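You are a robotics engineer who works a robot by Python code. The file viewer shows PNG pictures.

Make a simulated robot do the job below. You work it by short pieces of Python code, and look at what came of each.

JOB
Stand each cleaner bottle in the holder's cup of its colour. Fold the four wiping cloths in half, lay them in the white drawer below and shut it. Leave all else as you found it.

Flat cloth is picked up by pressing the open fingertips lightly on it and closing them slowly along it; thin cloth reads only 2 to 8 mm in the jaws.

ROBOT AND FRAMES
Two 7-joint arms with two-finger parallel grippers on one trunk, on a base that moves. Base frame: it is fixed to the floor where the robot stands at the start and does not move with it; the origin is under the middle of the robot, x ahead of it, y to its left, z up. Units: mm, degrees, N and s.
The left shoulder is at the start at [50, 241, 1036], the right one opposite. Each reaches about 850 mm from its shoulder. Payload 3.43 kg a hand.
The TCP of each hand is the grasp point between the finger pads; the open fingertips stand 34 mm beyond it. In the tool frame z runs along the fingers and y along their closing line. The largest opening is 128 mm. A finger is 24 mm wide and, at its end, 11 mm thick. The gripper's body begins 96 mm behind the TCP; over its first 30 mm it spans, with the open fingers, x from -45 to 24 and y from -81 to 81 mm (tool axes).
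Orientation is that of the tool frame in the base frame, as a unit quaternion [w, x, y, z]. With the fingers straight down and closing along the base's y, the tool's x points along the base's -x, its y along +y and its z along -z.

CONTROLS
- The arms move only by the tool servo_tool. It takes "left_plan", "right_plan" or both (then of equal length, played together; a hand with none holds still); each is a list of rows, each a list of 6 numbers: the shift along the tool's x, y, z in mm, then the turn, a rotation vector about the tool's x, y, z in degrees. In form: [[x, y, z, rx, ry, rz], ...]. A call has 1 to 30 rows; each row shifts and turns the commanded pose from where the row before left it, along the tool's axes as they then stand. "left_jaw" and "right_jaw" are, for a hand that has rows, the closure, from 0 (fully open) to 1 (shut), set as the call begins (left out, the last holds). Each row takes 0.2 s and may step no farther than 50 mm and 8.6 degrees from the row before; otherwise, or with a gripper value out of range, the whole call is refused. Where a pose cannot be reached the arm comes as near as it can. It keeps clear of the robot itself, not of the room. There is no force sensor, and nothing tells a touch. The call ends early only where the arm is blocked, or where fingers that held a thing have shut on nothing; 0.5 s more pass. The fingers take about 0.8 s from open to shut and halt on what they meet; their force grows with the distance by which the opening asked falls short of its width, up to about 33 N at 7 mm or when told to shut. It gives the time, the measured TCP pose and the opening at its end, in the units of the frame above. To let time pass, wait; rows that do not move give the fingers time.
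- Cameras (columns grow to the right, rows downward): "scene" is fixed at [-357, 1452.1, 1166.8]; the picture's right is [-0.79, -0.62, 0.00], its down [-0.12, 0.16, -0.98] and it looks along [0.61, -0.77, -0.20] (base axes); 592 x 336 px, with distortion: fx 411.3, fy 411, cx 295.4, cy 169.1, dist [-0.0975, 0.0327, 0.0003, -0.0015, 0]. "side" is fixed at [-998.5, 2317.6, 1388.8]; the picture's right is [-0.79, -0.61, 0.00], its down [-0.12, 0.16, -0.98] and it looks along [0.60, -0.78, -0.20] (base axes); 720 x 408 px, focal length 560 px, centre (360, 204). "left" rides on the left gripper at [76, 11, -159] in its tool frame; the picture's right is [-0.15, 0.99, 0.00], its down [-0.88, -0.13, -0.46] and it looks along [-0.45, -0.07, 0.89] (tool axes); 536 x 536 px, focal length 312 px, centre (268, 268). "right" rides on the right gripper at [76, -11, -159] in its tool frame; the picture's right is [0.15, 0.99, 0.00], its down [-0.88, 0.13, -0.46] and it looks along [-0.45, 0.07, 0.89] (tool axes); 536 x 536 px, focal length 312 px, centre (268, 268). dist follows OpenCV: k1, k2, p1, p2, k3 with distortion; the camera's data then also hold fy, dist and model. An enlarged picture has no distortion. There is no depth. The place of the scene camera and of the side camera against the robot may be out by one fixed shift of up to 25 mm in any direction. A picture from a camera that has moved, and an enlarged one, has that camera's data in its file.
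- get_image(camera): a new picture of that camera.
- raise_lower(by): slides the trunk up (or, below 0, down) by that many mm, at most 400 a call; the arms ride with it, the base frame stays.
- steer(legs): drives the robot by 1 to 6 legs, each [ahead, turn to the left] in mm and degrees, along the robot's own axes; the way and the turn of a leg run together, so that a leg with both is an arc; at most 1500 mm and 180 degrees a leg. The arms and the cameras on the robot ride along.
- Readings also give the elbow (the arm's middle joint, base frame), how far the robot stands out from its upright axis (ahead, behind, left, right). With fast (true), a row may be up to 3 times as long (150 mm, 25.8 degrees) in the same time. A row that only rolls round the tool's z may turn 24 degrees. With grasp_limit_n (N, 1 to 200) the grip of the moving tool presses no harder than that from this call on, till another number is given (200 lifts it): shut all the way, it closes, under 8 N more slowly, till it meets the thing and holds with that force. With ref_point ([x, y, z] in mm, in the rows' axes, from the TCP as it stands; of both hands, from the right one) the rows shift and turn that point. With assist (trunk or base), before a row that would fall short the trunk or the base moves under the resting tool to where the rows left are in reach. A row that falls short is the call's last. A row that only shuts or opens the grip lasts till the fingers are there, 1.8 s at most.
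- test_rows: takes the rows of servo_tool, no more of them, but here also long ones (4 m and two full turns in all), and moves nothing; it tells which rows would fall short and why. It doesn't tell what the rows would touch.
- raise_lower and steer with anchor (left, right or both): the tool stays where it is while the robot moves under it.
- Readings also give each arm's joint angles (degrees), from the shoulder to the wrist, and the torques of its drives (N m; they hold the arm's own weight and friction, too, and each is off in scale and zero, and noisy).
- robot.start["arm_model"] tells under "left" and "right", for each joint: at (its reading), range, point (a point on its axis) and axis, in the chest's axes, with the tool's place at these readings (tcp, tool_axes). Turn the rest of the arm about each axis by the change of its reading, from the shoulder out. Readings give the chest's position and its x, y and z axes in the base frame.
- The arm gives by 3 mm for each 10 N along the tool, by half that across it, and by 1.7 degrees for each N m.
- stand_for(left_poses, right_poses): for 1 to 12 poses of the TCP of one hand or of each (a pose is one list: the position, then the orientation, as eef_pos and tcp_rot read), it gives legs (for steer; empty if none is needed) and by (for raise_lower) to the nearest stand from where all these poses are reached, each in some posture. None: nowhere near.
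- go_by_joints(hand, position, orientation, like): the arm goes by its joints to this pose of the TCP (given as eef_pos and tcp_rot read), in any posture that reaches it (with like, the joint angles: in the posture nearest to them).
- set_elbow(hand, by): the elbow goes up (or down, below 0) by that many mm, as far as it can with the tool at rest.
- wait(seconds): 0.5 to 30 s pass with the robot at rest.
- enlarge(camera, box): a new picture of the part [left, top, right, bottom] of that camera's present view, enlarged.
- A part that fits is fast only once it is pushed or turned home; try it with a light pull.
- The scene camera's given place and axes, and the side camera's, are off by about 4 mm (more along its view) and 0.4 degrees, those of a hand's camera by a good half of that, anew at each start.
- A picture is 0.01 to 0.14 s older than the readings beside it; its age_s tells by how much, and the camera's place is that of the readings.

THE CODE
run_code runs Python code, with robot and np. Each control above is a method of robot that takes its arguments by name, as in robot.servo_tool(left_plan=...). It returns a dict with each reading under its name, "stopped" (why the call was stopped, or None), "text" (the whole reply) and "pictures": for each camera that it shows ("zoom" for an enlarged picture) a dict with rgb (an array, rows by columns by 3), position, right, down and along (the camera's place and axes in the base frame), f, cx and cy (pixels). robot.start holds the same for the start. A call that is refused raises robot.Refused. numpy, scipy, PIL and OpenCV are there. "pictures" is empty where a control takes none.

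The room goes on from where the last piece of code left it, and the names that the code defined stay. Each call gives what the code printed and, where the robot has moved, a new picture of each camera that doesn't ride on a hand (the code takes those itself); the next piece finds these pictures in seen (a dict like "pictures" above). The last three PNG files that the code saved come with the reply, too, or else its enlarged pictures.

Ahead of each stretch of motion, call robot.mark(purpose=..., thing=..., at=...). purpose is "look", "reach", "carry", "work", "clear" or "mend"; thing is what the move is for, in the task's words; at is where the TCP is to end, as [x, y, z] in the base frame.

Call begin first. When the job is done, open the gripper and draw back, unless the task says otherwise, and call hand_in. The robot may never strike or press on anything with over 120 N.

Request:
begin()

```text
The code runs in /workdir/runs/start0.
t: 0.0
left_eef_pos: [477.7, 173.9, 906.1]
left_tcp_rot: [0.0, -0.002, 1.0, -0.001]
left_grip_width: 128.0
left_joint angles: [102.6, 37.4, -88.2, 93.9, 100.8, -98.7, 57.7]
left_joint torques: [13.55, -1.2, 5.7, -1.3, 0.16, -0.04, 0.2]
left_elbow: [302.0, 413.0, 1093.0]
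right_eef_pos: [397.1, -190.9, 904.2]
right_tcp_rot: [0.0, 0.001, 1.0, 0.0]
right_grip_width: 128.0
right_joint angles: [105.0, 47.8, -88.0, 114.0, -75.3, 97.8, -112.4]
right_joint torques: [11.64, -0.5, 5.45, -0.85, -0.01, 0.01, 0.08]
right_elbow: [265.0, -457.0, 1094.0]
trunk travel left (down, up): [-207.0, 194.0]
robot x, y, heading: [4.7, -3.9, -0.2]
stands out: [520.0, 280.0, 480.0, 520.0]
chest position: [-0.0, 0.0, 1035.8]
chest axes: [[1.0, 0.0, 0.0], [0.0, 1.0, 0.0], [0.0, 0.0, 1.0]]
at 0 s; pictures: scene, side
```

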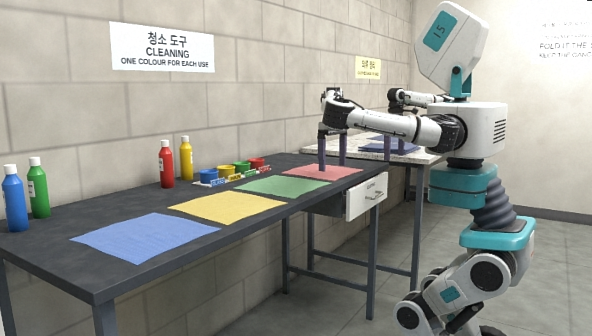

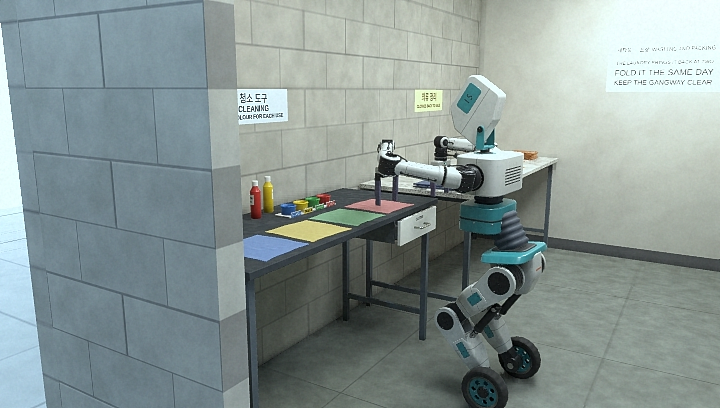

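```python
from PIL import Image
import json
print({k:(v if k not in('pictures','text') else '...') for k,v in robot.start.items()})
def save(p,name):
    Image.fromarray(p['rgb']).save(name)
L=robot.get_image(camera='left'); R=robot.get_image(camera='right')
print(L['text'])
pl=L['pictures']['left']; pr=R['pictures']['right']
print({k:v for k,v in pl.items() if k!='rgb'})
print({k:v for k,v in pr.items() if k!='rgb'})
print({k:v for k,v in robot.start['pictures']['scene'].items() if k!='rgb'})
print({k:v for k,v in robot.start['pictures']['side'].items() if k!='rgb'})
save(pl,'l0.png'); save(pr,'r0.png')
```

```text
{'stopped': None, 'text': '...', 't': 0.0, 'left_eef_pos': [477.7, 173.9, 906.1], 'left_tcp_rot': [0.0, -0.002, 1.0, -0.001], 'left_grip_width': 128.0, 'left_joint angles': [102.6, 37.4, -88.2, 93.9, 100.8, -98.7, 57.7], 'left_joint torques': [13.55, -1.2, 5.7, -1.3, 0.16, -0.04, 0.2], 'left_elbow': [302.0, 413.0, 1093.0], 'right_eef_pos': [397.1, -190.9, 904.2], 'right_tcp_rot': [0.0, 0.001, 1.0, 0.0], 'right_grip_width': 128.0, 'right_joint angles': [105.0, 47.8, -88.0, 114.0, -75.3, 97.8, -112.4], 'right_joint torques': [11.64, -0.5, 5.45, -0.85, -0.01, 0.01, 0.08], 'right_elbow': [265.0, -457.0, 1094.0], 'trunk travel left (down, up)': [-207.0, 194.0], 'robot x, y, heading': [4.7, -3.9, -0.2], 'stands out': [520.0, 280.0, 480.0, 520.0], 'chest position': [-0.0, 0.0, 1035.8], 'chest axes': [[1.0, 0.0, 0.0], [0.0, 1.0, 0.0], [0.0, 0.0, 1.0]], 'pictures': '...', 'arm_model': {'left': {'at': [102.61, 37.36, -88.15, 93.88, 100.79, -98.67, 57.69], 'range': [[-66.0, 170.0], [-23.0, 147.0], [-147.0, 147.0], [2.0, 144.0], [-164.0, 164.0], [-115.0, 115.0], [-172.0, 172.0]], 'point': [[50.0, 176.7, 0.0], [50.0, 241.1, 0.0], [122.1, 297.6, 16.1], [302.2, 413.4, 57.1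], [369.4, 344.4, 75.3], [477.7, 174.3, 106.3], [477.7, 174.2, 51.3]], 'axis': [[0.0, -1.0, 0.0], [-0.2183, 0.0, 0.9759], [-0.7757, -0.6068, -0.1735], [0.2373, -0.0256, -0.9711], [-0.531, 0.8337, -0.1518], [-0.8435, -0.5371, 0.0009], [0.0002, 0.0014, 1.0]], 'slides': [False, False, False, False, False, False, False], 'tcp': [477.7, 174.0, -129.7], 'tool_axes': [[-1.0, -0.0032, 0.0002], [-0.0032, 1.0, -0.0014], [-0.0002, -0.0014, -1.0]]}, 'right': {'at': [105.03, 47.75, -87.95, 113.97, -75.29, 97.83, -112.44], 'range': [[-66.0, 170.0], [-23.0, 147.0], [-147.0, 147.0], [2.0, 144.0], [-164.0, 164.0], [-115.0, 115.0], [-172.0, 172.0]], 'point': [[50.0, -176.8, 0.0], [50.0, -241.2, 0.0], [110.4, -310.0, 16.2], [265.4, -457.2, 58.6], [319.5, -377.4, 76.7], [397.2, -190.9, 104.4], [397.1, -190.9, 49.4]], 'axis': [[0.0, -1.0, 0.0], [0.2593, 0.0, -0.9658], [0.6493, -0.7403, 0.1744], [-0.2847, -0.024, 0.9583], [0.3806, 0.9147, 0.136], [-0.9233, 0.3841, 0.0003], [-0.0003, -0.0001, -1.0]], 'slides': [False, False, False, False, False, False, False], 'tcp': [397.1, -190.9, -131.6], 'tool_axes': [[-1.0, 0.0025, 0.0003], [0.0025, 1.0, -0.0001], [-0.0003, -0.0001, -1.0]]}}}
taken
{'position': array([ 401.1,  185.7, 1065.9]), 'right': array([0.1437, 0.9896, 0.    ]), 'down': array([ 0.8814, -0.128 ,  0.4546]), 'along': array([ 0.4499, -0.0654, -0.8907]), 'f': 311.6, 'cx': 268.0, 'cy': 268.0, 'age_s': 0.084}
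{'position': array([ 319.8, -202.1, 1063.3]), 'right': array([-0.1436,  0.9896,  0.0015]), 'down': array([0.8813, 0.1272, 0.455 ]), 'along': array([ 0.4501,  0.0666, -0.8905]), 'f': 311.6, 'cx': 268.0, 'cy': 268.0, 'age_s': 0.093}
{'position': array([-357. , 1452.1, 1166.8]), 'right': array([-0.7852, -0.6192,  0.    ]), 'down': array([-0.1239,  0.1572, -0.9798]), 'along': array([ 0.6067, -0.7693, -0.2002]), 'f': 411.3, 'cx': 295.4, 'cy': 169.1, 'fy': 411.0, 'dist': array([-0.0975,  0.0327,  0.0003, -0.0015,  0.    ]), 'model': 'radial', 'age_s': 0.069}
{'position': array([-998.5, 2317.6, 1388.8]), 'right': array([-0.7942, -0.6077,  0.    ]), 'down': array([-0.1218,  0.1592, -0.9797]), 'along': array([ 0.5953, -0.7781, -0.2005]), 'f': 560.5, 'cx': 360.0, 'cy': 204.0, 'age_s': 0.083}
at 0 s; pictures: l0.png, r0.png
```

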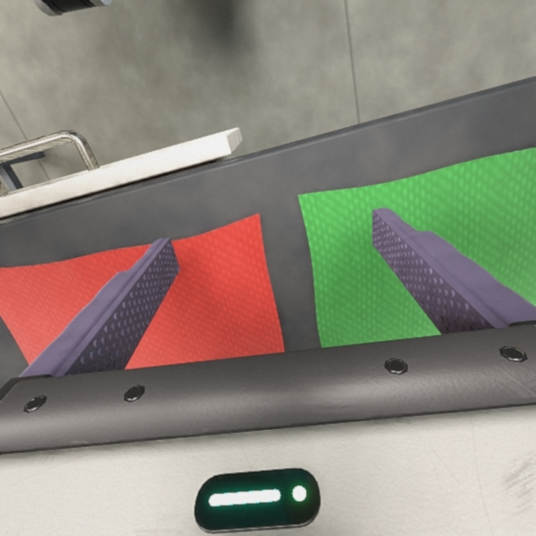

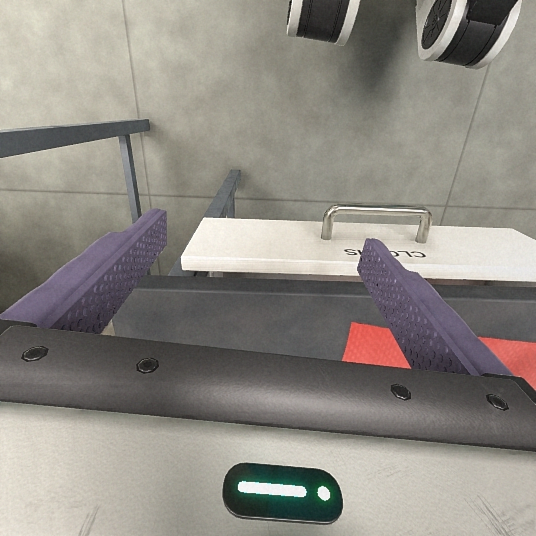

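```python
def zoom(cam,box,name):
    r=robot.enlarge(camera=cam,box=box); p=r['pictures']['zoom']; save(p,name); return p
z1=zoom('scene',[150,120,290,210],'z1.png')
z2=zoom('scene',[0,140,140,260],'z2.png')
z3=zoom('scene',[270,130,410,240],'z3.png')
for z in (z1,z2,z3): print(z['rgb'].shape,{k:v for k,v in z.items() if k!='rgb'})
```

```text
(335, 592, 3) {'position': array([-357. , 1452.1, 1166.8]), 'right': array([-0.7852, -0.6192,  0.    ]), 'down': array([-0.1239,  0.1572, -0.9798]), 'along': array([ 0.6067, -0.7693, -0.2002]), 'f': 1510.4, 'cx': 576.0, 'cy': 182.6, 'age_s': 0.069}
(335, 592, 3) {'position': array([-357. , 1452.1, 1166.8]), 'right': array([-0.7852, -0.6192,  0.    ]), 'down': array([-0.1239,  0.1572, -0.9798]), 'along': array([ 0.6067, -0.7693, -0.2002]), 'f': 1095.2, 'cx': 846.2, 'cy': 81.1, 'age_s': 0.069}
(335, 592, 3) {'position': array([-357. , 1452.1, 1166.8]), 'right': array([-0.7852, -0.6192,  0.    ]), 'down': array([-0.1239,  0.1572, -0.9798]), 'along': array([ 0.6067, -0.7693, -0.2002]), 'f': 1237.2, 'cx': 159.9, 'cy': 118.6, 'age_s': 0.069}
at 0 s; pictures: z1.png, z2.png, z3.png
```

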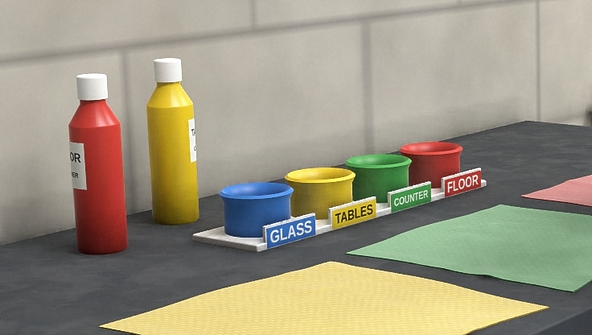

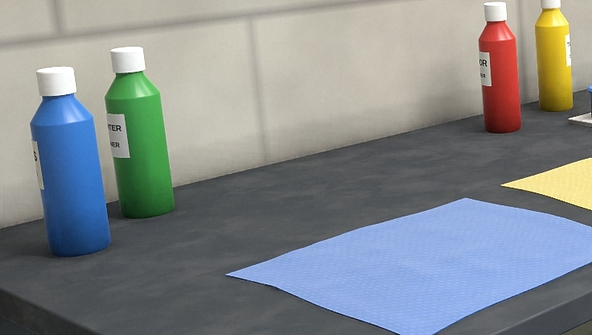

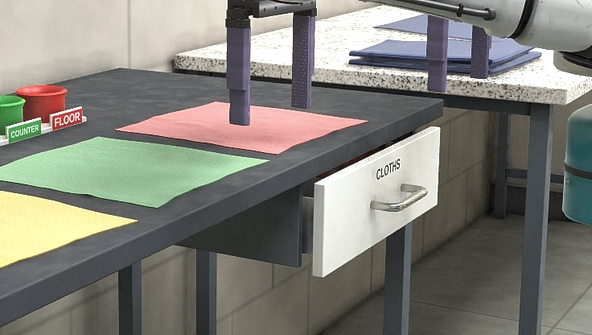

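```python
import cv2
def ray(p,u,v):
    if 'dist' in p and p.get('dist') is not None:
        K=np.array([[p['f'],0,p['cx']],[0,p.get('fy',p['f']),p['cy']],[0,0,1]])
        x,y=cv2.undistortPoints(np.array([[[u,v]]],float),K,np.array(p['dist']))[0,0]
    else:
        x=(u-p['cx'])/p['f']; y=(v-p['cy'])/p['f']
    d=np.array(p['along'])+x*np.array(p['right'])+y*np.array(p['down'])
    return np.array(p['position'],float),d/np.linalg.norm(d)
def onz(p,u,v,z):
    o,d=ray(p,u,v); return o+d*(z-o[2])/d[2]
def onx(p,u,v,x):
    o,d=ray(p,u,v); return o+d*(x-o[0])/d[0]
def tri(*obs):
    A=np.zeros((3,3));b=np.zeros(3);rs=[ray(*o) for o in obs]
    for o,d in rs:
        M=np.eye(3)-np.outer(d,d);A+=M;b+=M@o
    X=np.linalg.solve(A,b)
    return X.round(1),[round(float(np.linalg.norm(np.cross(X-o,d))),1) for o,d in rs]
def proj(p,X):
    d=np.array(X,float)-p['position']
    x=d@p['right']/(d@p['along']); y=d@p['down']/(d@p['along'])
    if p.get('dist') is not None:
        k1,k2,p1,p2,k3=p['dist']; r2=x*x+y*y; s=1+k1*r2+k2*r2*r2
        x,y=x*s+2*p1*x*y+p2*(r2+2*x*x), y*s+p1*(r2+2*y*y)+2*p2*x*y
    return np.array([p['cx']+p['f']*x,p['cy']+p.get('fy',p['f'])*y])
np.set_printoptions(suppress=True,precision=1)
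print('red near-left',tri((pl,260,213),(z3,281,153)))
print('green near-right',tri((pl,299,195),(z3,269,161)))
print('red near-right',tri((pr,351,323),(z3,368,121)))
print('drawer top left front',tri((pl,238,127),(z3,322,180)))
print('drawer top right',tri((pr,181,259),(z3,440,127)))
z4=zoom('scene',[55,180,305,280],'z4.png')
z5=zoom('side',[230,160,450,290],'z5.png')
z6=zoom('side',[360,185,450,255],'z6.png')
```

```text
red near-left (array([471.1, 165. , 812.7]), [6.4, 6.4])
green near-right (array([463.6, 199.8, 809.6]), [4.2, 4.2])
red near-right (array([489.1, -95.7, 811.9]), [5.9, 5.9])
drawer top left front (array([409.1, 158.4, 784.5]), [1.8, 1.8])
drawer top right (array([ 461.2, -271.3,  776.1]), [5.9, 5.9])
at 0 s; pictures: z4.png, z5.png, z6.png
```

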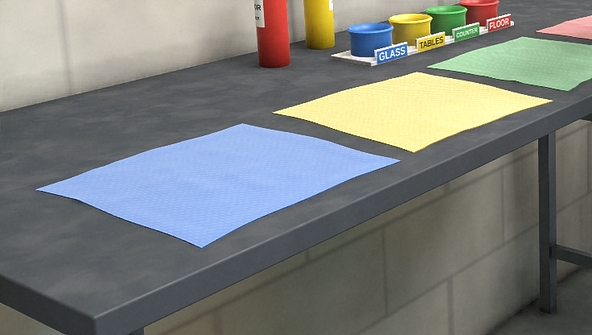

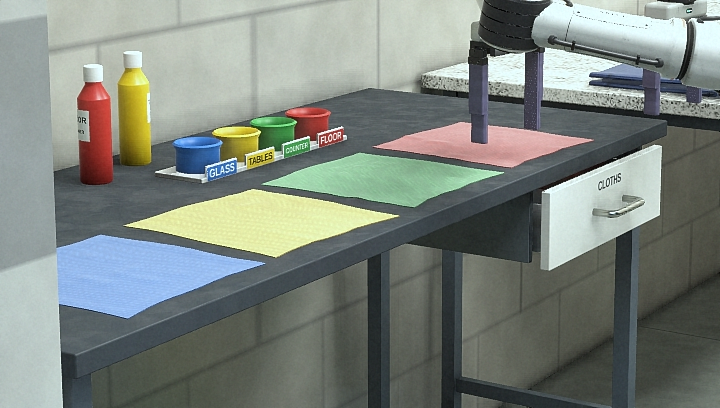

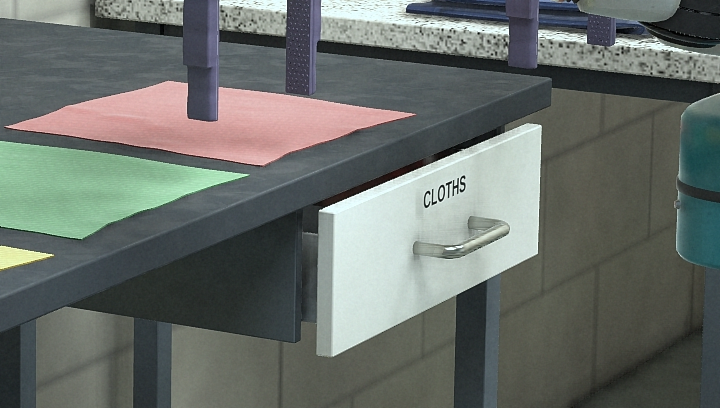

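```python
z7=zoom('scene',[305,125,405,182],'z7.png')
z8=zoom('scene',[325,165,395,225],'z8.png')
z9=zoom('right',[170,180,536,360],'z9.png')
def tipcorners(pos,side):
    return [np.array([pos[0]+dx,pos[1]+side*dy,pos[2]-34]) for dx in(-12,12) for dy in (64,75)]
for nm,pos in (('L',robot.start['left_eef_pos']),('R',robot.start['right_eef_pos'])):
    for s in (1,-1):
        print(nm,s,'scene',[proj(z7,c) for c in tipcorners(pos,s)],'side',[proj(z6,c) for c in tipcorners(pos,s)])
for s in (1,-1): print([proj(pl,c) for c in tipcorners(robot.start['left_eef_pos'],s)])
for s in (1,-1): print([proj(pr,c) for c in tipcorners(robot.start['right_eef_pos'],s)])
```

```text
L 1 scene [array([116.2, 252.2]), array([106.2, 255. ]), array([ 84.7, 247.6]), array([ 74.6, 250.2])] side [array([224.9, 106.6]), array([216.9, 108.8]), array([200.3, 103. ]), array([192.2, 105.2])]
L -1 scene [array([224.7, 222.4]), array([233.4, 220. ]), array([194.1, 218.3]), array([202.9, 215.9])] side [array([314.5,  82.1]), array([321.9,  80.1]), array([290.4,  78.7]), array([297.8,  76.7])]
R 1 scene [array([494., 190.]), array([487.2, 192.1]), array([463.5, 186.5]), array([456.7, 188.6])] side [array([544.1,  53.4]), array([537.7,  55.3]), array([520. ,  50.4]), array([513.5,  52.2])]
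R -1 scene [array([568.3, 167.4]), array([574.3, 165.5]), array([538.9, 164.2]), array([545. , 162.4])] side [array([615.7,  32.6]), array([621.6,  30.9]), array([592. ,  29.8]), array([598. ,  28.1])]
[array([363.8, 208.5]), array([381.3, 206.1]), array([364. , 243.1]), array([380.6, 240.9])]
[array([168.9, 235.6]), array([152.9, 237.9]), array([178.7, 267.6]), array([163.5, 269.6])]
[array([365.8, 236.7]), array([381.8, 238.9]), array([356. , 268.6]), array([371.2, 270.6])]
[array([170.5, 209.7]), array([152.9, 207.2]), array([170.4, 244.3]), array([153.7, 242.1])]
at 0 s; pictures: z7.png, z8.png, z9.png
```

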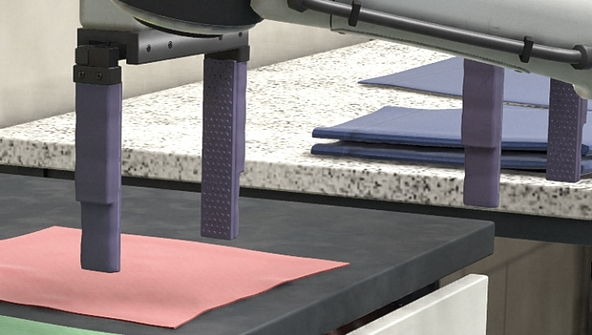

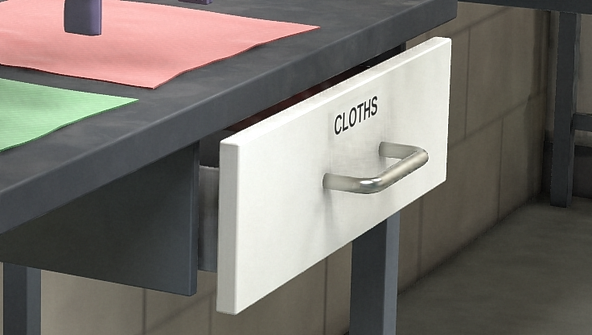

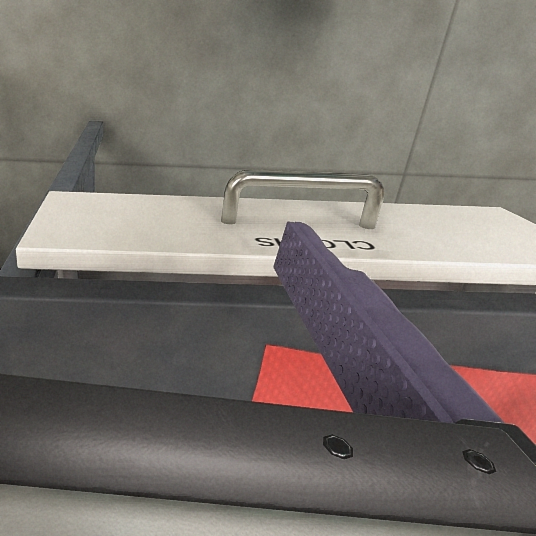

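```python
from scipy.optimize import least_squares
from scipy.spatial.transform import Rotation as Rot
def adj(p,sh,rv):
    q=dict(p); Rm=Rot.from_rotvec(np.radians(rv)).as_matrix()
    q['position']=np.array(p['position'])+sh
    for k in('right','down','along'): q[k]=Rm@np.array(p[k])
    return q
Lp=np.array(robot.start['left_eef_pos']);Rp=np.array(robot.start['right_eef_pos'])
known=[('scene',z7,Lp+[0,69.5,-34],(100.5,269.5)),('scene',z7,Lp+[0,-69.5,-34],(219.5,237)),('scene',z7,Rp+[0,69.5,-34],(481,205)),('scene',z7,Rp+[0,-69.5,-34],(565,179)),
('side',z6,Lp+[0,69.5,-34],(203,119.5)),('side',z6,Lp+[0,-69.5,-34],(301,93.5)),('side',z6,Rp+[0,69.5,-34],(523,66.5)),('side',z6,Rp+[0,-69.5,-34],(601,44))]
free={'redNL':[('left',pl,(260,213)),('scene',z7,(174,328)),('side',z6,(264,166))],
'grNR':[('left',pl,(299,195)),('scene',z8,(138,100)),('side',z6,(250,175))],
'redNR':[('right',z9,(266,346)),('scene',z7,(350,263)),('side',z6,(416,114.5))],
'drTL':[('left',pl,(238,127)),('scene',z8,(237,146)),('side',z6,(332,212))],
'drTR':[('right',z9,(16,250)),('scene',z8,(451,39)),('side',z6,(542,125))],
}
names=list(free)
def cams(x):
    return {'scene':(x[0:3]+x[3:6],x[6:9]),'side':(x[0:3]+x[9:12],x[12:15]),'left':(x[15:18],x[18:21]),'right':(x[21:24],x[24:27])}
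def res(x):
    c=cams(x);r=[]
    for cam,p,X,uv in known: r+=list((proj(adj(p,*c[cam]),X)-uv)/1.5)
    for i,n in enumerate(names):
        X=x[27+3*i:30+3*i]
        for cam,p,uv in free[n]: r+=list((proj(adj(p,*c[cam]),X)-uv)/1.5)
    r+=list(x[0:3]/15)+list(x[3:6]/3)+list(x[6:9]/.3)+list(x[9:12]/3)+list(x[12:15]/.3)+list(x[15:18]/1.5)+list(x[18:21]/.2)+list(x[21:24]/1.5)+list(x[24:27]/.2)
    r+=[(x[29]-x[32])/1,(x[29]-x[35])/1,(x[38]-x[41])/1]
    return np.array(r)
x0=np.zeros(27+3*len(names))
for i,n in enumerate(names): x0[27+3*i:30+3*i]=tri(*[(p,*uv) for _,p,uv in free[n]])[0]
s=least_squares(res,x0);print(s.cost,s.x[:27]);
for i,n in enumerate(names): print(n,s.x[27+3*i:30+3*i])
CAL=cams(s.x)
print(res(s.x).round(1))
def C(p,cam): return adj(p,*CAL[cam])
zt=s.x[29]-1
for n,p,cam,uv in [('blue FL',z4,'scene',(35,189.5)),('blue NL',z4,'scene',(202,247.5)),('blue NR',z4,'scene',(401,161)),('blue FR',z4,'scene',(243,124)),
 ('yel FL',z4,'scene',(272,112)),('yel NL',z4,'scene',(413,152)),('yel NR',z4,'scene',(553,101)),('yel FR',z4,'scene',(417,72)),
 ('gr FL',z1,'scene',(346,253)),('gr NL',z1,'scene',(574,292)),('gr FR',z1,'scene',(501,205)),('gr NR',z3,'scene',(269,161)),
 ('red FL',z3,'scene',(115,129)),('red FR',z3,'scene',(217,101.5)),
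 ('table NL',z4,'scene',(96,317)),('table NR',z3,'scene',(442,100)),('table FR',z3,'scene',(120,68)),
 ('bot red',z1,'scene',(102,247)),('bot yel',z1,'scene',(175.5,219)),('bot blue',z2,'scene',(80,246)),('bot green',z2,'scene',(147,209)),
 ('holder FL',z1,'scene',(193,241)),('holder NL',z1,'scene',(257,252)),('holder NR',z1,'scene',(487,185))]:
    print(n,onz(C(p,cam),*uv,zt))
```

```text
6.445250050405002 [ 0.2 -2.7  5.   0.2 -1.2  0.7 -0.1 -0.2  0.2 -0.2  1.1 -0.5 -0.2  0.
 -0.  -0.8 -1.3 -0.3 -0.1  0.1 -0.  -0.4  0.6 -0.4  0.   0.1  0. ]
redNL [472.6 166.2 821.2]
grNR [462.9 199.2 821.1]
redNR [488.6 -95.2 820.9]
drTL [409.9 157.8 788.9]
drTR [ 459.  -266.   787.9]
[ 0.2 -0.   0.1 -0.3  0.6  0.3 -1.   0.9  0.1 -0.1 -0.1 -0.4  0.4 -0.
  0.4 -0.  -0.5 -0.4  0.1  0.1 -0.8  0.3 -0.2 -0.3  0.  -0.2 -0.3  0.
  0.  -0.2 -0.3 -0.2  0.2 -0.3 -0.   0.4  0.1  0.1  0.2  1.3  0.2 -0.1
  0.2 -0.8 -0.1 -0.7  0.  -0.2  0.3  0.1 -0.4  0.2 -0.3 -0.8  0.6 -0.1
  0.4 -0.2 -0.6  0.1 -0.2 -0.5 -0.9 -0.2 -0.5  0.3 -0.1 -0.3  0.4 -0.3
  0.2  0.3  0.2  0.1  0.3  1.1]
blue FL [ 631.2 1078.1  820.2]
blue NL [ 371.3 1047.9  820.2]
blue NR [403.1 791.4 820.2]
blue FR [660.6 821.4 820.2]
yel FL [676.9 768.7 820.2]
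yel NL [415.1 762.8 820.2]
yel NR [422.3 504.8 820.2]
yel FR [684.9 509.4 820.2]
gr FL [696.7 479.2 820.2]
gr NL [436.  453.9 820.2]
gr FR [723.3 222.5 820.2]
gr NR [463.9 199.2 820.2]
red FL [739.6 169.  820.2]
red FR [749.9 -87.  820.2]
table NL [ 322.4 1162.6  820.2]
table NR [ 479.8 -312.1  820.2]
table FR [1084.4 -249.   820.2]
bot red [903.9 609.6 820.2]
bot yel [950.  487.5 820.2]
bot blue [ 815.2 1130.2  820.2]
bot green [ 890.1 1047.1  820.2]
holder FL [853.8 538.9 820.2]
holder NL [767.7 529.3 820.2]
holder NR [809.9 148.6 820.2]
at 0 s; pictures: none, as the robot has not moved
```

```python
TH=np.radians(6.1); O=np.array([479.8,-312.1,0]); U=np.array([np.cos(TH),np.sin(TH),0]); V=np.array([-np.sin(TH),np.cos(TH),0]); Z=np.array([0,0,1.])
def T(X): d=np.array(X,float)-O; return np.array([d@U,d@V,d[2]])
def B(u,v,z): return O+u*U+v*V+z*Z
z9c=C(z9,'right'); z8c=C(z8,'scene'); z6c=C(z6,'side')
for n,a,b,c in [('postL',(369,226),(327,181),(417,249)),('postR',(229,220),(383,149),(472,224)),('cornL',(374,184),(372,185),(455,252)),('cornR',(239,180),(421,156),(503,229)),
   ('front BR',(50,191),(447,181),(538,253)),('front BL',(502,207),(237,314),(332,357))]:
    X,e=tri((z9c,*a),(z8c,*b),(z6c,*c)); print(n,X,T(X),e)
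print('drTL',T([409.9,157.8,788.9]),'drTR',T([459,-266,787.9]))
za=zoom('scene',[190,148,275,196],'za.png')
zb=zoom('side',[420,170,580,408],'zb.png')
zc=zoom('scene',[390,150,592,336],'zc.png')
```

```text
postL [428.7  -3.8 725.9] [-18.  312.  725.9] [0.4, 0.4, 0.7]
postR [ 440.5 -114.8  725.4] [-18.1 200.4 725.4] [0.2, 0.8, 0.8]
cornL [395.9 -12.5 726.4] [-51.6 306.8 726.4] [0.3, 0.6, 0.4]
cornR [ 408.1 -114.4  725.3] [-50.3 204.2 725.3] [0.5, 0.6, 0.8]
front BR [ 457.7 -265.6  665.5] [-17.   48.6 665.5] [0.2, 0.7, 0.9]
front BL [413.9 146.5 665.9] [-16.8 463.  665.9] [0.7, 0.6, 1.0]
drTL [-19.6 474.7 788.9] drTR [-15.8  48.  787.9]
at 0 s; pictures: za.png, zb.png, zc.png
```

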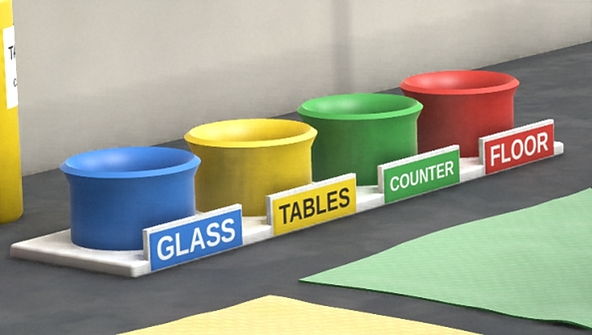

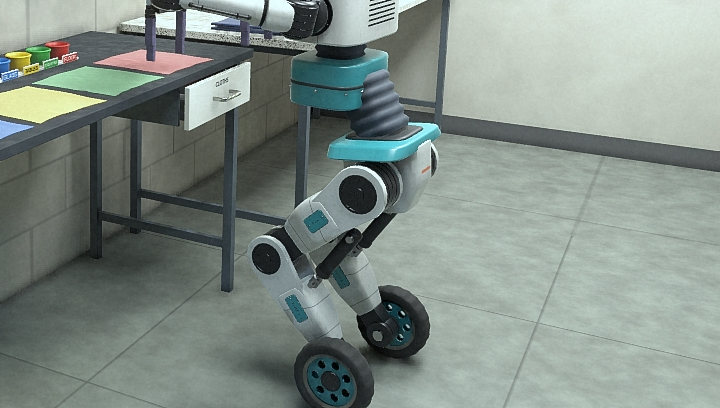

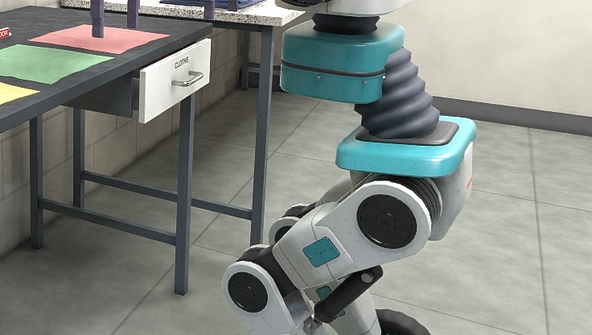

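```python
ZT=820.
def sym(p,a,b):
    def r(x): return np.r_[proj(p,[x[0],x[1],x[2]])-a,proj(p,[x[0],-x[1],x[2]])-b]
    s=least_squares(r,[0,100,800]); return s.x,s.fun
def ony(p,u,v,y):
    o,d=ray(p,u,v); return o+d*(y-o[1])/d[1]
zcc=C(zc,'scene'); zbc=C(zb,'side')
print('waist rear',sym(zcc,(372,47),(404,26)))
print('plate rear',sym(zcc,(447,160),(477,126)))
for y in (100,130,160): print(y,'waist front top',ony(zcc,281,40,y),'bottom',ony(zcc,279,90,y),'plate front',ony(zcc,337,155,y))
print('knees',sym(zbc,(265,257),(315,222)), ony(zbc,247,255,200))
print('wheels',sym(zbc,(330,381),(388,325)))
zac=C(za,'scene')
# cups: rim ellipse centres and widths
for zr in (865,870,875):
    print(zr,[T(onz(zac,u,v,zr)) for u,v in [(130,161),(251,131),(360,105),(460,80)]])
print('blue cup base front',T(onz(zac,132,251,ZT+6)), 'centre',T(onz(zac,132,240,ZT+6)))
X=onz(zac,130,161,870); d=(X-zac['position'])@zac['along']; print('rim w',140*d/zac['f'],'body w',123*d/zac['f'],'h',(240-161)*d/zac['f'])
z1c=C(z1,'scene'); z2c=C(z2,'scene')
for n,p,b,t,w in [('red',z1c,(102,247),(91,76),51),('yel',z1c,(175.5,219),(167,60),46),('blue',z2c,(80,246),(56,71),62),('green',z2c,(147,209),(126.5,50),55)]:
    X=onz(p,*b,ZT); o,dv=ray(p,*t); k=np.linalg.norm((X-o)[:2])/np.linalg.norm(dv[:2]); top=o+dv*k
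    print(n,T(X),'top',T(top),'w',w*((X-o)@p['along'])/p['f'])
zd=zoom('scene',[155,130,200,194],'zd.png')
ze=zoom('scene',[0,150,60,238],'ze.png')
```

```text
waist rear (array([-41.8, 124.8, 900.6]), array([-0.2, -0.3,  0.2,  0.4]))
plate rear (array([-185.3,  129. ,  716.8]), array([ 2.9,  1.8, -3.4, -2.1]))
100 waist front top [133.7 100.  886.2] bottom [131.3 100.  783.4] plate front [  9.5 100.  673.8]
130 waist front top [122.8 130.  892.6] bottom [120.5 130.  792. ] plate front [  1.4 130.  684.9]
160 waist front top [111.9 160.  899. ] bottom [109.6 160.  800.7] plate front [ -6.8 160.  696. ]
knees (array([162.6, 153.4, 362.2]), array([-0.6, -0.9,  0.6,  1. ])) [189.4 200.  373.9]
wheels (array([-59.3, 192.3,  91.3]), array([-0.1, -0.1,  0.1,  0.1]))
865 [array([431.9, 746.8, 865. ]), array([433.5, 648.6, 865. ]), array([432.9, 553.2, 865. ]), array([434.9, 453.9, 865. ])]
870 [array([414.4, 764.5, 870. ]), array([416. , 667.9, 870. ]), array([415.4, 574.1, 870. ]), array([417.4, 476.4, 870. ])]
875 [array([396.9, 782.3, 875. ]), array([398.4, 687.3, 875. ]), array([397.9, 595. , 875. ]), array([399.8, 499. , 875. ])]
blue cup base front [400.4 780.2 826. ] centre [418.4 761.6 826. ]
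rim w 74.07722630208703 body w 65.0821345368336 h 41.80072055617768
red [520.2 871.  820. ] top [520.  870.8 988.8] w 50.059450733919405
yel [553.1 744.6 820. ] top [552.8 744.3 989.5] w 48.86398418639378
blue [ 487.4 1398.3  820. ] top [ 486.9 1397.1  987.2] w 58.23124839561711
green [ 553.1 1307.6  820. ] top [ 552.8 1307.1  987.5] w 57.15810113149305
at 0 s; pictures: zd.png, ze.png
```

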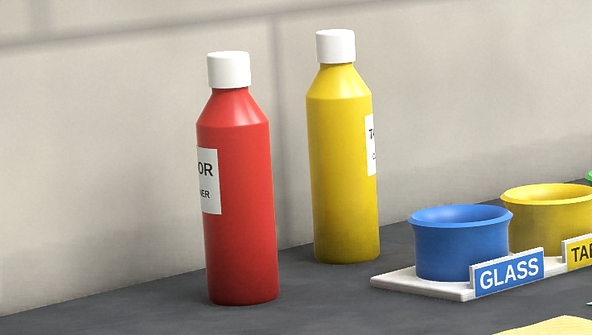

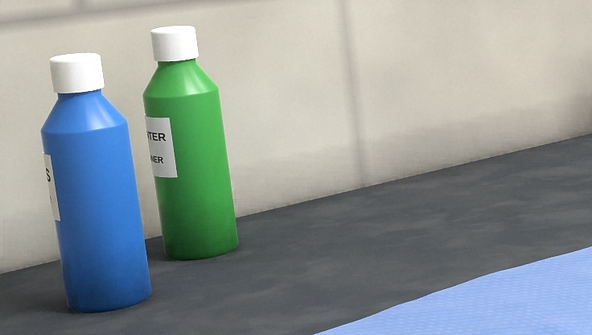

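```python
zf=zoom('side',[0,0,360,408],'zf.png')
zg=zoom('side',[392,203,440,232],'zg.png')
zh=zoom('scene',[0,200,240,336],'zh.png')
```

```text
at 0 s; pictures: zf.png, zg.png, zh.png
```

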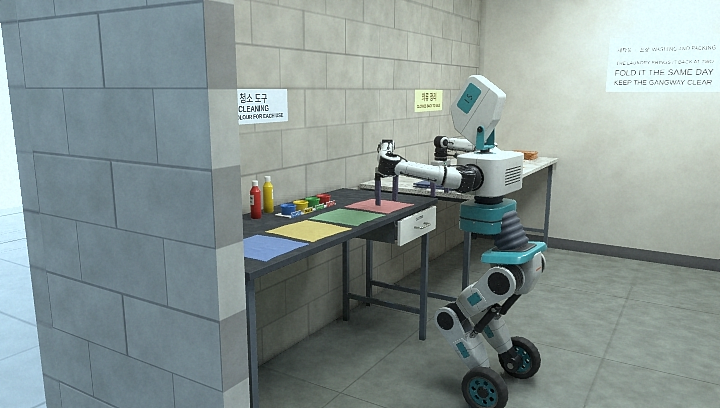

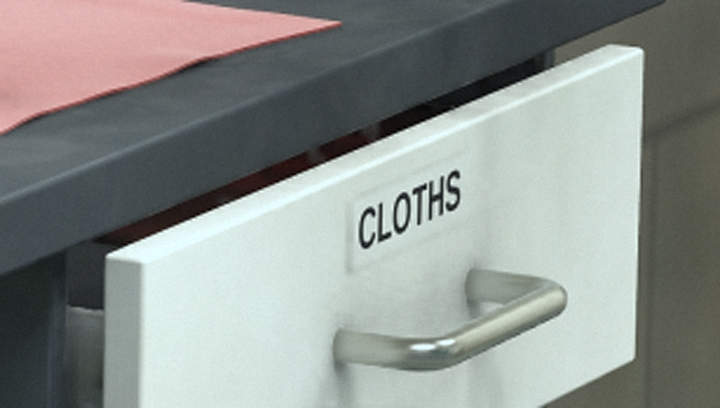

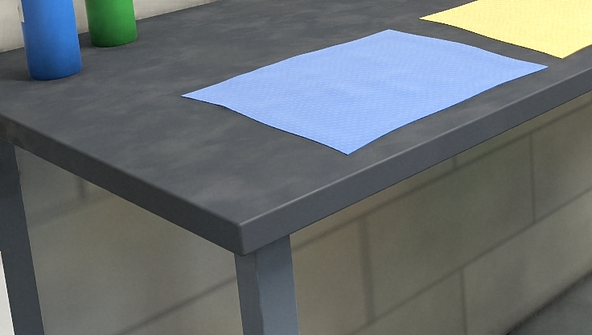

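```python
from scipy.spatial.transform import Slerp
ST=dict(robot.start)
def q2R(q): return Rot.from_quat([q[1],q[2],q[3],q[0]])
def R2q(r): x,y,z,w=r.as_quat(); return [float(w),float(x),float(y),float(z)]
def pose(h): return np.array(ST[h+'_eef_pos'],float),q2R(ST[h+'_tcp_rot'])
def upd(r,show=True):
    for k,v in r.items():
        if k not in('pictures','text'): ST[k]=v
    if show:
        print('t',r.get('t'),'stopped',r.get('stopped'),'base',r.get('robot x, y, heading'),'chest',r.get('chest position'))
        for h in('left','right'):
            print(' ',h,'T',T(ST[h+'_eef_pos']),'w',ST[h+'_grip_width'],'j',ST[h+'_joint angles'],'tq',ST[h+'_joint torques'],'elb',T(ST[h+'_elbow']))
    return r
RT=Rot.from_euler('z',TH)
def ori(yaw,pitch=0,roll=0):
    # table frame: fingers down, camera on the side opposite to yaw; pitch swings fingers toward yaw; roll about tool z
    return RT*Rot.from_euler('z',yaw,degrees=True)*Rot.from_euler('y',-pitch,degrees=True)*Rot.from_quat([0,1,0,0])*Rot.from_euler('z',roll,degrees=True)
def dense(wps,blend):
    P=[np.array(w[0],float) for w in wps]; Rs=[w[1] for w in wps]; n=len(P)
    L=[max(np.linalg.norm(P[i+1]-P[i]),1e-6) for i in range(n-1)]
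    def at(i,f): return P[i]+f*(P[i+1]-P[i]), Rs[i]*Rot.from_rotvec(f*(Rs[i].inv()*Rs[i+1]).as_rotvec())
    def mix(a,b,f): return a[0]+f*(b[0]-a[0]), a[1]*Rot.from_rotvec(f*(a[1].inv()*b[1]).as_rotvec())
    bl=[0]+[(wps[i][2] if len(wps[i])>2 else blend) for i in range(1,n-1)]+[0]
    out=[]
    for i in range(n-1):
        f0=min(.5,bl[i]/L[i]); f1=1-min(.5,bl[i+1]/L[i])
        for f in np.linspace(f0,f1,20): out.append(at(i,f))
        if i<n-2 and bl[i+1]>0:
            a=at(i,f1); m=(P[i+1],Rs[i+1]); b=at(i+1,min(.5,bl[i+1]/L[i+1]))
            for f in np.linspace(0,1,20)[1:-1]: out.append(mix(mix(a,m,f),mix(m,b,f),f))
    return out
def cost(D,v,w):
    ds=[max(np.linalg.norm(b[0]-a[0])/v,np.degrees((a[1].inv()*b[1]).magnitude())/w)+1e-9 for a,b in zip(D[:-1],D[1:])]
    return np.r_[0,np.cumsum(ds)]
def profile(n,a=2,b=3):
    sp=np.ones(n)
    for i in range(n): sp[i]=min(1,(i+1)/(a+1) if a else 1,(n-i)/(b+1) if b else 1)
    return sp
def sample(D,S,sp):
    out=[]
    for s in np.cumsum(sp)/sp.sum()*S[-1]:
        i=min(np.searchsorted(S,s,side='right')-1,len(D)-2); f=min(1,(s-S[i])/(S[i+1]-S[i])); a,b=D[i],D[i+1]
        out.append((a[0]+f*(b[0]-a[0]),a[1]*Rot.from_rotvec(f*(a[1].inv()*b[1]).as_rotvec())))
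    return out
def torows(start,ps):
    p,r=start; rows=[]
    for p2,r2 in ps:
        rows.append([float(x) for x in np.r_[r.inv().apply(p2-p),np.degrees((r.inv()*r2).as_rotvec())]]); p,r=p2,r2
    return rows
def plan(wd,v=45,w=8,blend=60,a=1,b=2,starts=None):
    st={h:(starts[h] if starts and h in starts else pose(h)) for h in wd}
    D={h:dense([st[h]]+list(wd[h]),blend) for h in wd}; S={h:cost(D[h],v,w) for h in wd}
    need=max(S[h][-1] for h in wd); n=1
    while profile(n,a,b).sum()<need: n+=1
    return {h:torows(st[h],sample(D[h],S[h],profile(n,a,b))) for h in wd}
def run(rows,jaw=None,show=True,**kw):
    n=len(next(iter(rows.values()))); r=None
    for i in range(0,n,30):
        args={h+'_plan':rows[h][i:i+30] for h in rows}
        if jaw: args.update({h+'_jaw':float(np.clip(1-jaw[h]/128,0,1)) for h in jaw})
        r=robot.servo_tool(**args,**kw); upd(r,False)
        if r['stopped'] or 'short' in r['text']: print(r['text']); break
    if show: upd(r)
    return r
def test(rows):
    r=robot.test_rows(**{h+'_plan':rows[h][:30] for h in rows}); print(len(next(iter(rows.values()))),'rows:',r['text'][:700]); return r
def basepose():
    c=np.array(ST['chest position']); ax=np.array(ST['chest axes'][0]); return c[0],c[1],np.degrees(np.arctan2(ax[1],ax[0]))
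def simlegs(x,y,h,legs):
    for a,t in legs:
        for k in range(50):
            h+=t/100; x+=a/50*np.cos(np.radians(h)); y+=a/50*np.sin(np.radians(h)); h+=t/100
    return x,y,h
def solvelegs(u,v,hd,a1=60,a3=60,g=None):
    x,y,h=basepose(); tg=B(u,v,0); H=hd+np.degrees(TH)
    br=np.degrees(np.arctan2(tg[1]-y,tg[0]-x))
    def mk(p): return [[a1,p[0]],[p[1],0],[a3,H-h-p[0]]]
    s=least_squares(lambda p: np.array(simlegs(x,y,h,mk(p))[:2])-tg[:2],g or [br-h,np.hypot(tg[0]-x,tg[1]-y)-a1-a3])
    return [[round(float(a),1),round(float(t),1)] for a,t in mk(s.x)]
legs=solvelegs(-240,800,-25); print(legs)
# own arm model
AM=robot.start['arm_model']
def fk(h,q):
    m=AM[h]; Rm=np.eye(3); t=np.zeros(3); pts=[]
    for i in range(7):
        p=np.array(m['point'][i]); Ri=Rot.from_rotvec(np.array(m['axis'][i])*np.radians(q[i]-m['at'][i])).as_matrix()
        pts.append(Rm@p+t); t=Rm@(p-Ri@p)+t; Rm=Rm@Ri
    return Rm@np.array(m['tcp'])+t, Rot.from_matrix(Rm@np.array(m['tool_axes']).T), pts
def ik(h,P,Rr,stand,q0=None,zc=1035.8):
    u,v,hd=stand; Rb=RT*Rot.from_euler('z',hd,degrees=True); c=B(u,v,zc)
    Pl=Rb.inv().apply(P-c); Rl=Rb.inv()*Rr
    q0=np.array(ST[h+'_joint angles'] if q0 is None else q0,float); rg=np.array(AM[h]['range'])
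    def r(q):
        p,R_,_=fk(h,q); return np.r_[p-Pl,np.degrees((R_.inv()*Rl).as_rotvec())*4,(q-q0)*0.02]
    s=least_squares(r,np.clip(q0,rg[:,0]+3.1,rg[:,1]-3.1),bounds=(rg[:,0]+3,rg[:,1]-3))
    return s.x,round(float(np.linalg.norm(s.fun[:6])),1),T(Rb.apply(fk(h,s.x)[2][3])+c)
BOT={'red':(520,871),'yellow':(553,745),'blue':(487,1398),'green':(553,1308)}
CUP={'blue':(420,758),'yellow':(421,661),'green':(421,567),'red':(422,469)}
q=None
for c,y1,y2 in [('red',-10,-35),('green',15,-30),('yellow',-15,-25),('blue',25,-15)]:
    q,e,el=ik('left',B(*BOT[c],915),ori(y1,55),(-240,800,-25),q); print(c,q,e,el)
    q,e,el=ik('left',B(*CUP[c],985),ori(y2,55),(-240,800,-25),q); print(' cup',q,e,el)
```

```text
[[60.0, 80.2], [401.3, 0.0], [60.0, -99.1]]
red [ 93.6  60.3 -92.2  97.4  43.8 -60.3  65.3] 0.0 [ 171.6 1160.3 1045.9]
 cup [ 98.2   3.7 -87.3  56.9  53.8 -58.9  53.2] 0.0 [ 185.9  867.7 1081.3]
green [ 93.8  88.  -91.2  68.   64.3 -42.   30.8] 0.0 [  66.  1264.5 1037.5]
 cup [100.8  21.3 -90.4  81.5  51.6 -65.6  64.3] 0.0 [ 210.6  959.8 1091.2]
yellow [ 94.2  39.  -94.1  77.1  46.4 -56.3  63.3] 0.0 [ 212.4 1053.3 1052.8]
 cup [102.2  36.1 -90.9  97.6  50.5 -70.4  68.9] 0.0 [ 210.  1039.8 1091. ]
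blue [ 99.4  98.9 -94.5  72.6  59.5 -45.   34.5] 0.0 [  13.  1289.5 1029.7]
 cup [104.1  48.3 -91.8 109.1  49.3 -77.8  74.7] 0.0 [ 194.  1104.5 1089.2]
at 0 s; pictures: none, as the robot has not moved
```

```python
robot.mark(purpose='reach',thing='red cleaner bottle',at=[float(x) for x in B(*BOT['red'],915)])
r=upd(robot.steer(legs=legs)); print(r['text']); print(basepose(),T([*basepose()[:2],0]))
pl1=robot.get_image(camera='left')['pictures']['left']; save(pl1,'l1.png')
pr1=robot.get_image(camera='right')['pictures']['right']; save(pr1,'r1.png')
```

```text
t 10.2 stopped None base [160.9, 459.3, -20.2] chest [156.4, 458.0, 1035.8]
  left T [265.7 744.8 906.4] w 128.0 j [102.6, 37.4, -88.0, 93.9, 100.7, -98.8, 57.7] tq [13.51, -0.73, 5.83, -1.2, 0.21, 0.02, 0.16] elb [ 214.6 1037.2 1093. ]
  right T [ 31.7 453.2 903.9] w 128.0 j [104.9, 47.8, -87.9, 114.0, -75.4, 97.8, -112.4] tq [11.83, -1.21, 5.77, -1.09, 0.0, 0.1, 0.08] elb [-204.   272.3 1094. ]
t: 10.2
left_eef_pos: [664.9, 456.7, 906.4]
left_tcp_rot: [0.0, 0.174, 0.985, -0.001]
left_grip_width: 128.0
left_joint angles: [102.6, 37.4, -88.0, 93.9, 100.7, -98.8, 57.7]
left_joint torques: [13.51, -0.73, 5.83, -1.2, 0.21, 0.02, 0.16]
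left_elbow: [583.0, 742.0, 1093.0]
right_eef_pos: [463.2, 141.9, 903.9]
right_tcp_rot: [0.0, 0.176, 0.984, 0.0]
right_grip_width: 128.0
right_joint angles: [104.9, 47.8, -87.9, 114.0, -75.4, 97.8, -112.4]
right_joint torques: [11.83, -1.21, 5.77, -1.09, 0.0, 0.1, 0.08]
right_elbow: [248.0, -63.0, 1094.0]
trunk travel left (down, up): [-207.0, 194.0]
robot x, y, heading: [160.9, 459.3, -20.2]
stands out: [520.0, 280.0, 480.0, 520.0]
chest position: [156.4, 458.0, 1035.8]
chest axes: [[0.9386, -0.3451, -0.0002], [0.3451, 0.9386, -0.0001], [0.0002, 0.0, 1.0]]
(np.float64(156.4), np.float64(458.0), np.float64(-20.187226461903247)) [-239.7  800.1    0. ]
at 10 s; pictures: scene, side, l1.png, r1.png
```

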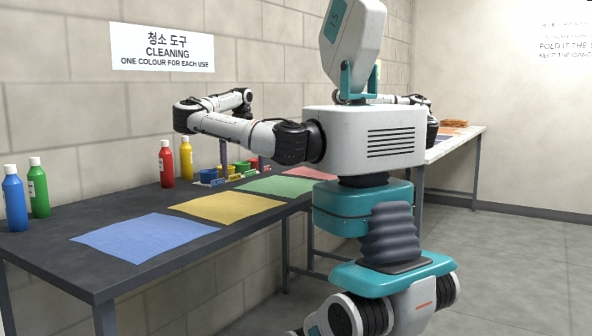

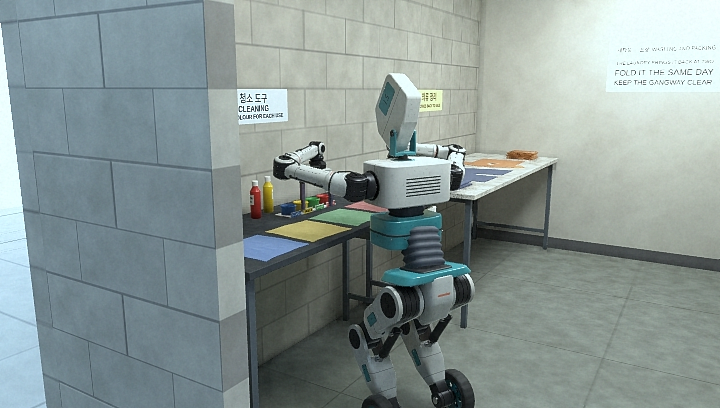

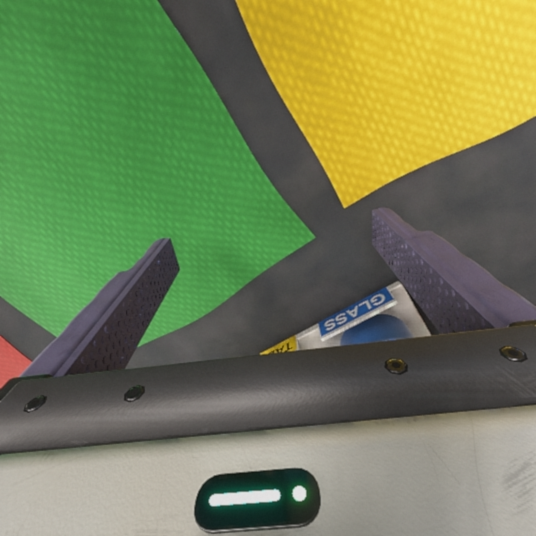

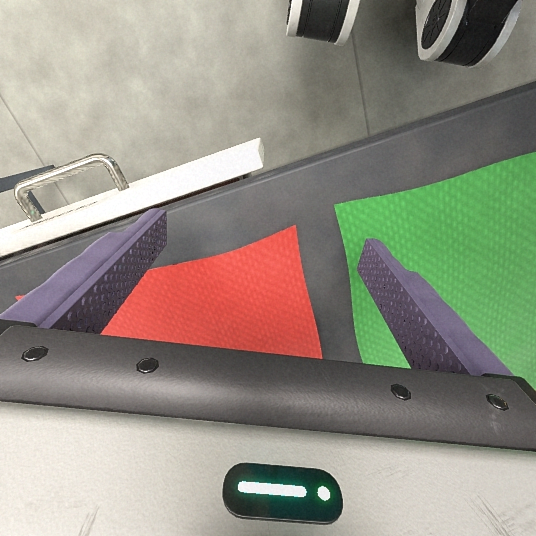

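```python
print('grFL',T(onz(pl1,315,238,821)),T([696.7,479.2,820]))
print('yelFR',T(onz(pl1,344,208,821)),T([684.9,509.4,820]))
print('redNL',T(onz(pr1,296,225,821)),T([472.6,166.2,821]),'grNR',T(onz(pr1,335,205,821)),T([462.9,199.2,821]))
def tooldir(Rr): return Rr.apply([0,0,1.])
Rg=ori(-10,55); G=B(*BOT['red'],915)
pre=G-120*tooldir(Rg)
print(T(pre))
rows=plan({'left':[(pre,Rg)]}); test(rows)
run(rows,jaw={'left':90})
def look(h,name=None):
    p=robot.get_image(camera=h)['pictures'][h]
    if name: save(p,name)
    return p
pl2=look('left','l2.png')
```

```text
grFL [304.2 767.  821. ] [299.8 763.8 820. ]
yelFR [295.1 799.3 821. ] [291.2 795.1 820. ]
redNL [ 44.6 472.8 821. ] [ 43.7 476.4 821. ] grNR [ 38.2 506.6 821. ] [ 37.5 510.2 821. ]
[423.2 888.1 983.8]
9 rows: every row is in reach
t 12.4 stopped None base [160.9, 459.3, -20.2] chest [156.2, 458.0, 1034.6]
  left T [422.5 888.3 984.4] w 89.9 j [105.5, 71.6, -90.5, 119.9, 51.5, -76.5, 67.4] tq [9.67, -2.77, 6.21, -0.97, -0.55, 0.31, 0.15] elb [ 139.7 1202.1 1066. ]
  right T [ 31.5 453.1 904. ] w 128.0 j [105.0, 47.7, -87.8, 113.9, -75.2, 98.0, -112.4] tq [11.95, -1.37, 5.58, -0.62, -0.01, 0.02, 0.05] elb [-204.   272.3 1093. ]
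at 12 s; pictures: scene, side, l2.png
```

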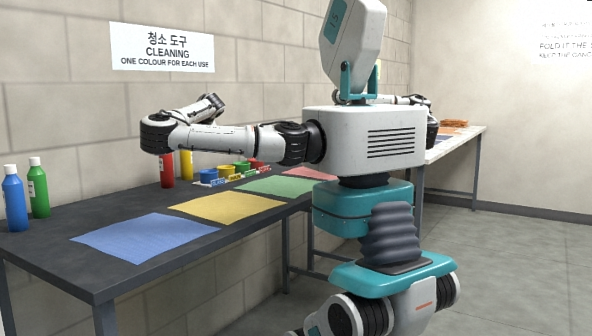

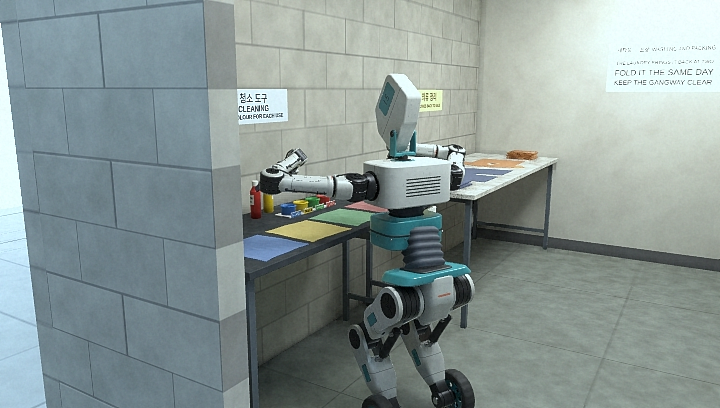

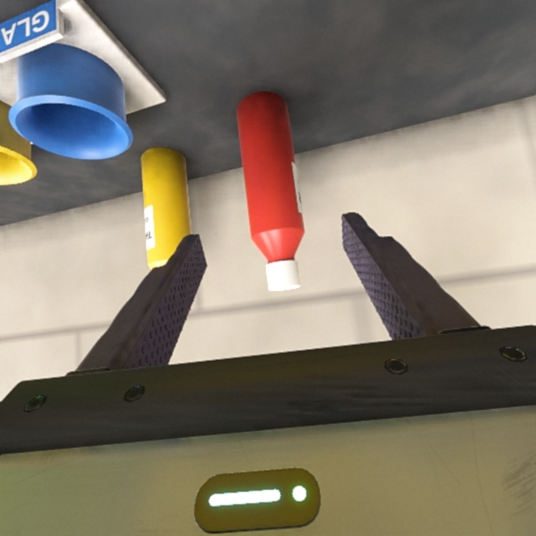

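```python
y1=zoom('left',[0,0,300,300],'y1.png')
y2=zoom('left',[160,170,400,310],'y2.png')
def tool2base(h,v): p,r=pose(h); return p+r.apply(v)
for s in (1,-1): print([proj(y2,tool2base('left',[dx,s*(45+dy),34])) for dx in(12,-12) for dy in (0,11)])
print('red top',proj(y1,B(*BOT['red'],988)),'base',proj(y1,B(*BOT['red'],820)),'yel base',proj(y1,B(*BOT['yellow'],820)),'cup',proj(y1,B(*CUP['blue'],868)))
```

```text
[array([388.2, 205. ]), array([426.9, 199.4]), array([392.4, 281.5]), array([429.1, 276.5])]
[array([ 81.9, 249.2]), array([ 45.7, 254.5]), array([101.3, 321.5]), array([ 66.9, 326.2])]
red top [495.1 505.5] base [455.7 196.1] yel base [285.9 280. ] cup [127.6 232.7]
at 12 s; pictures: y1.png, y2.png
```

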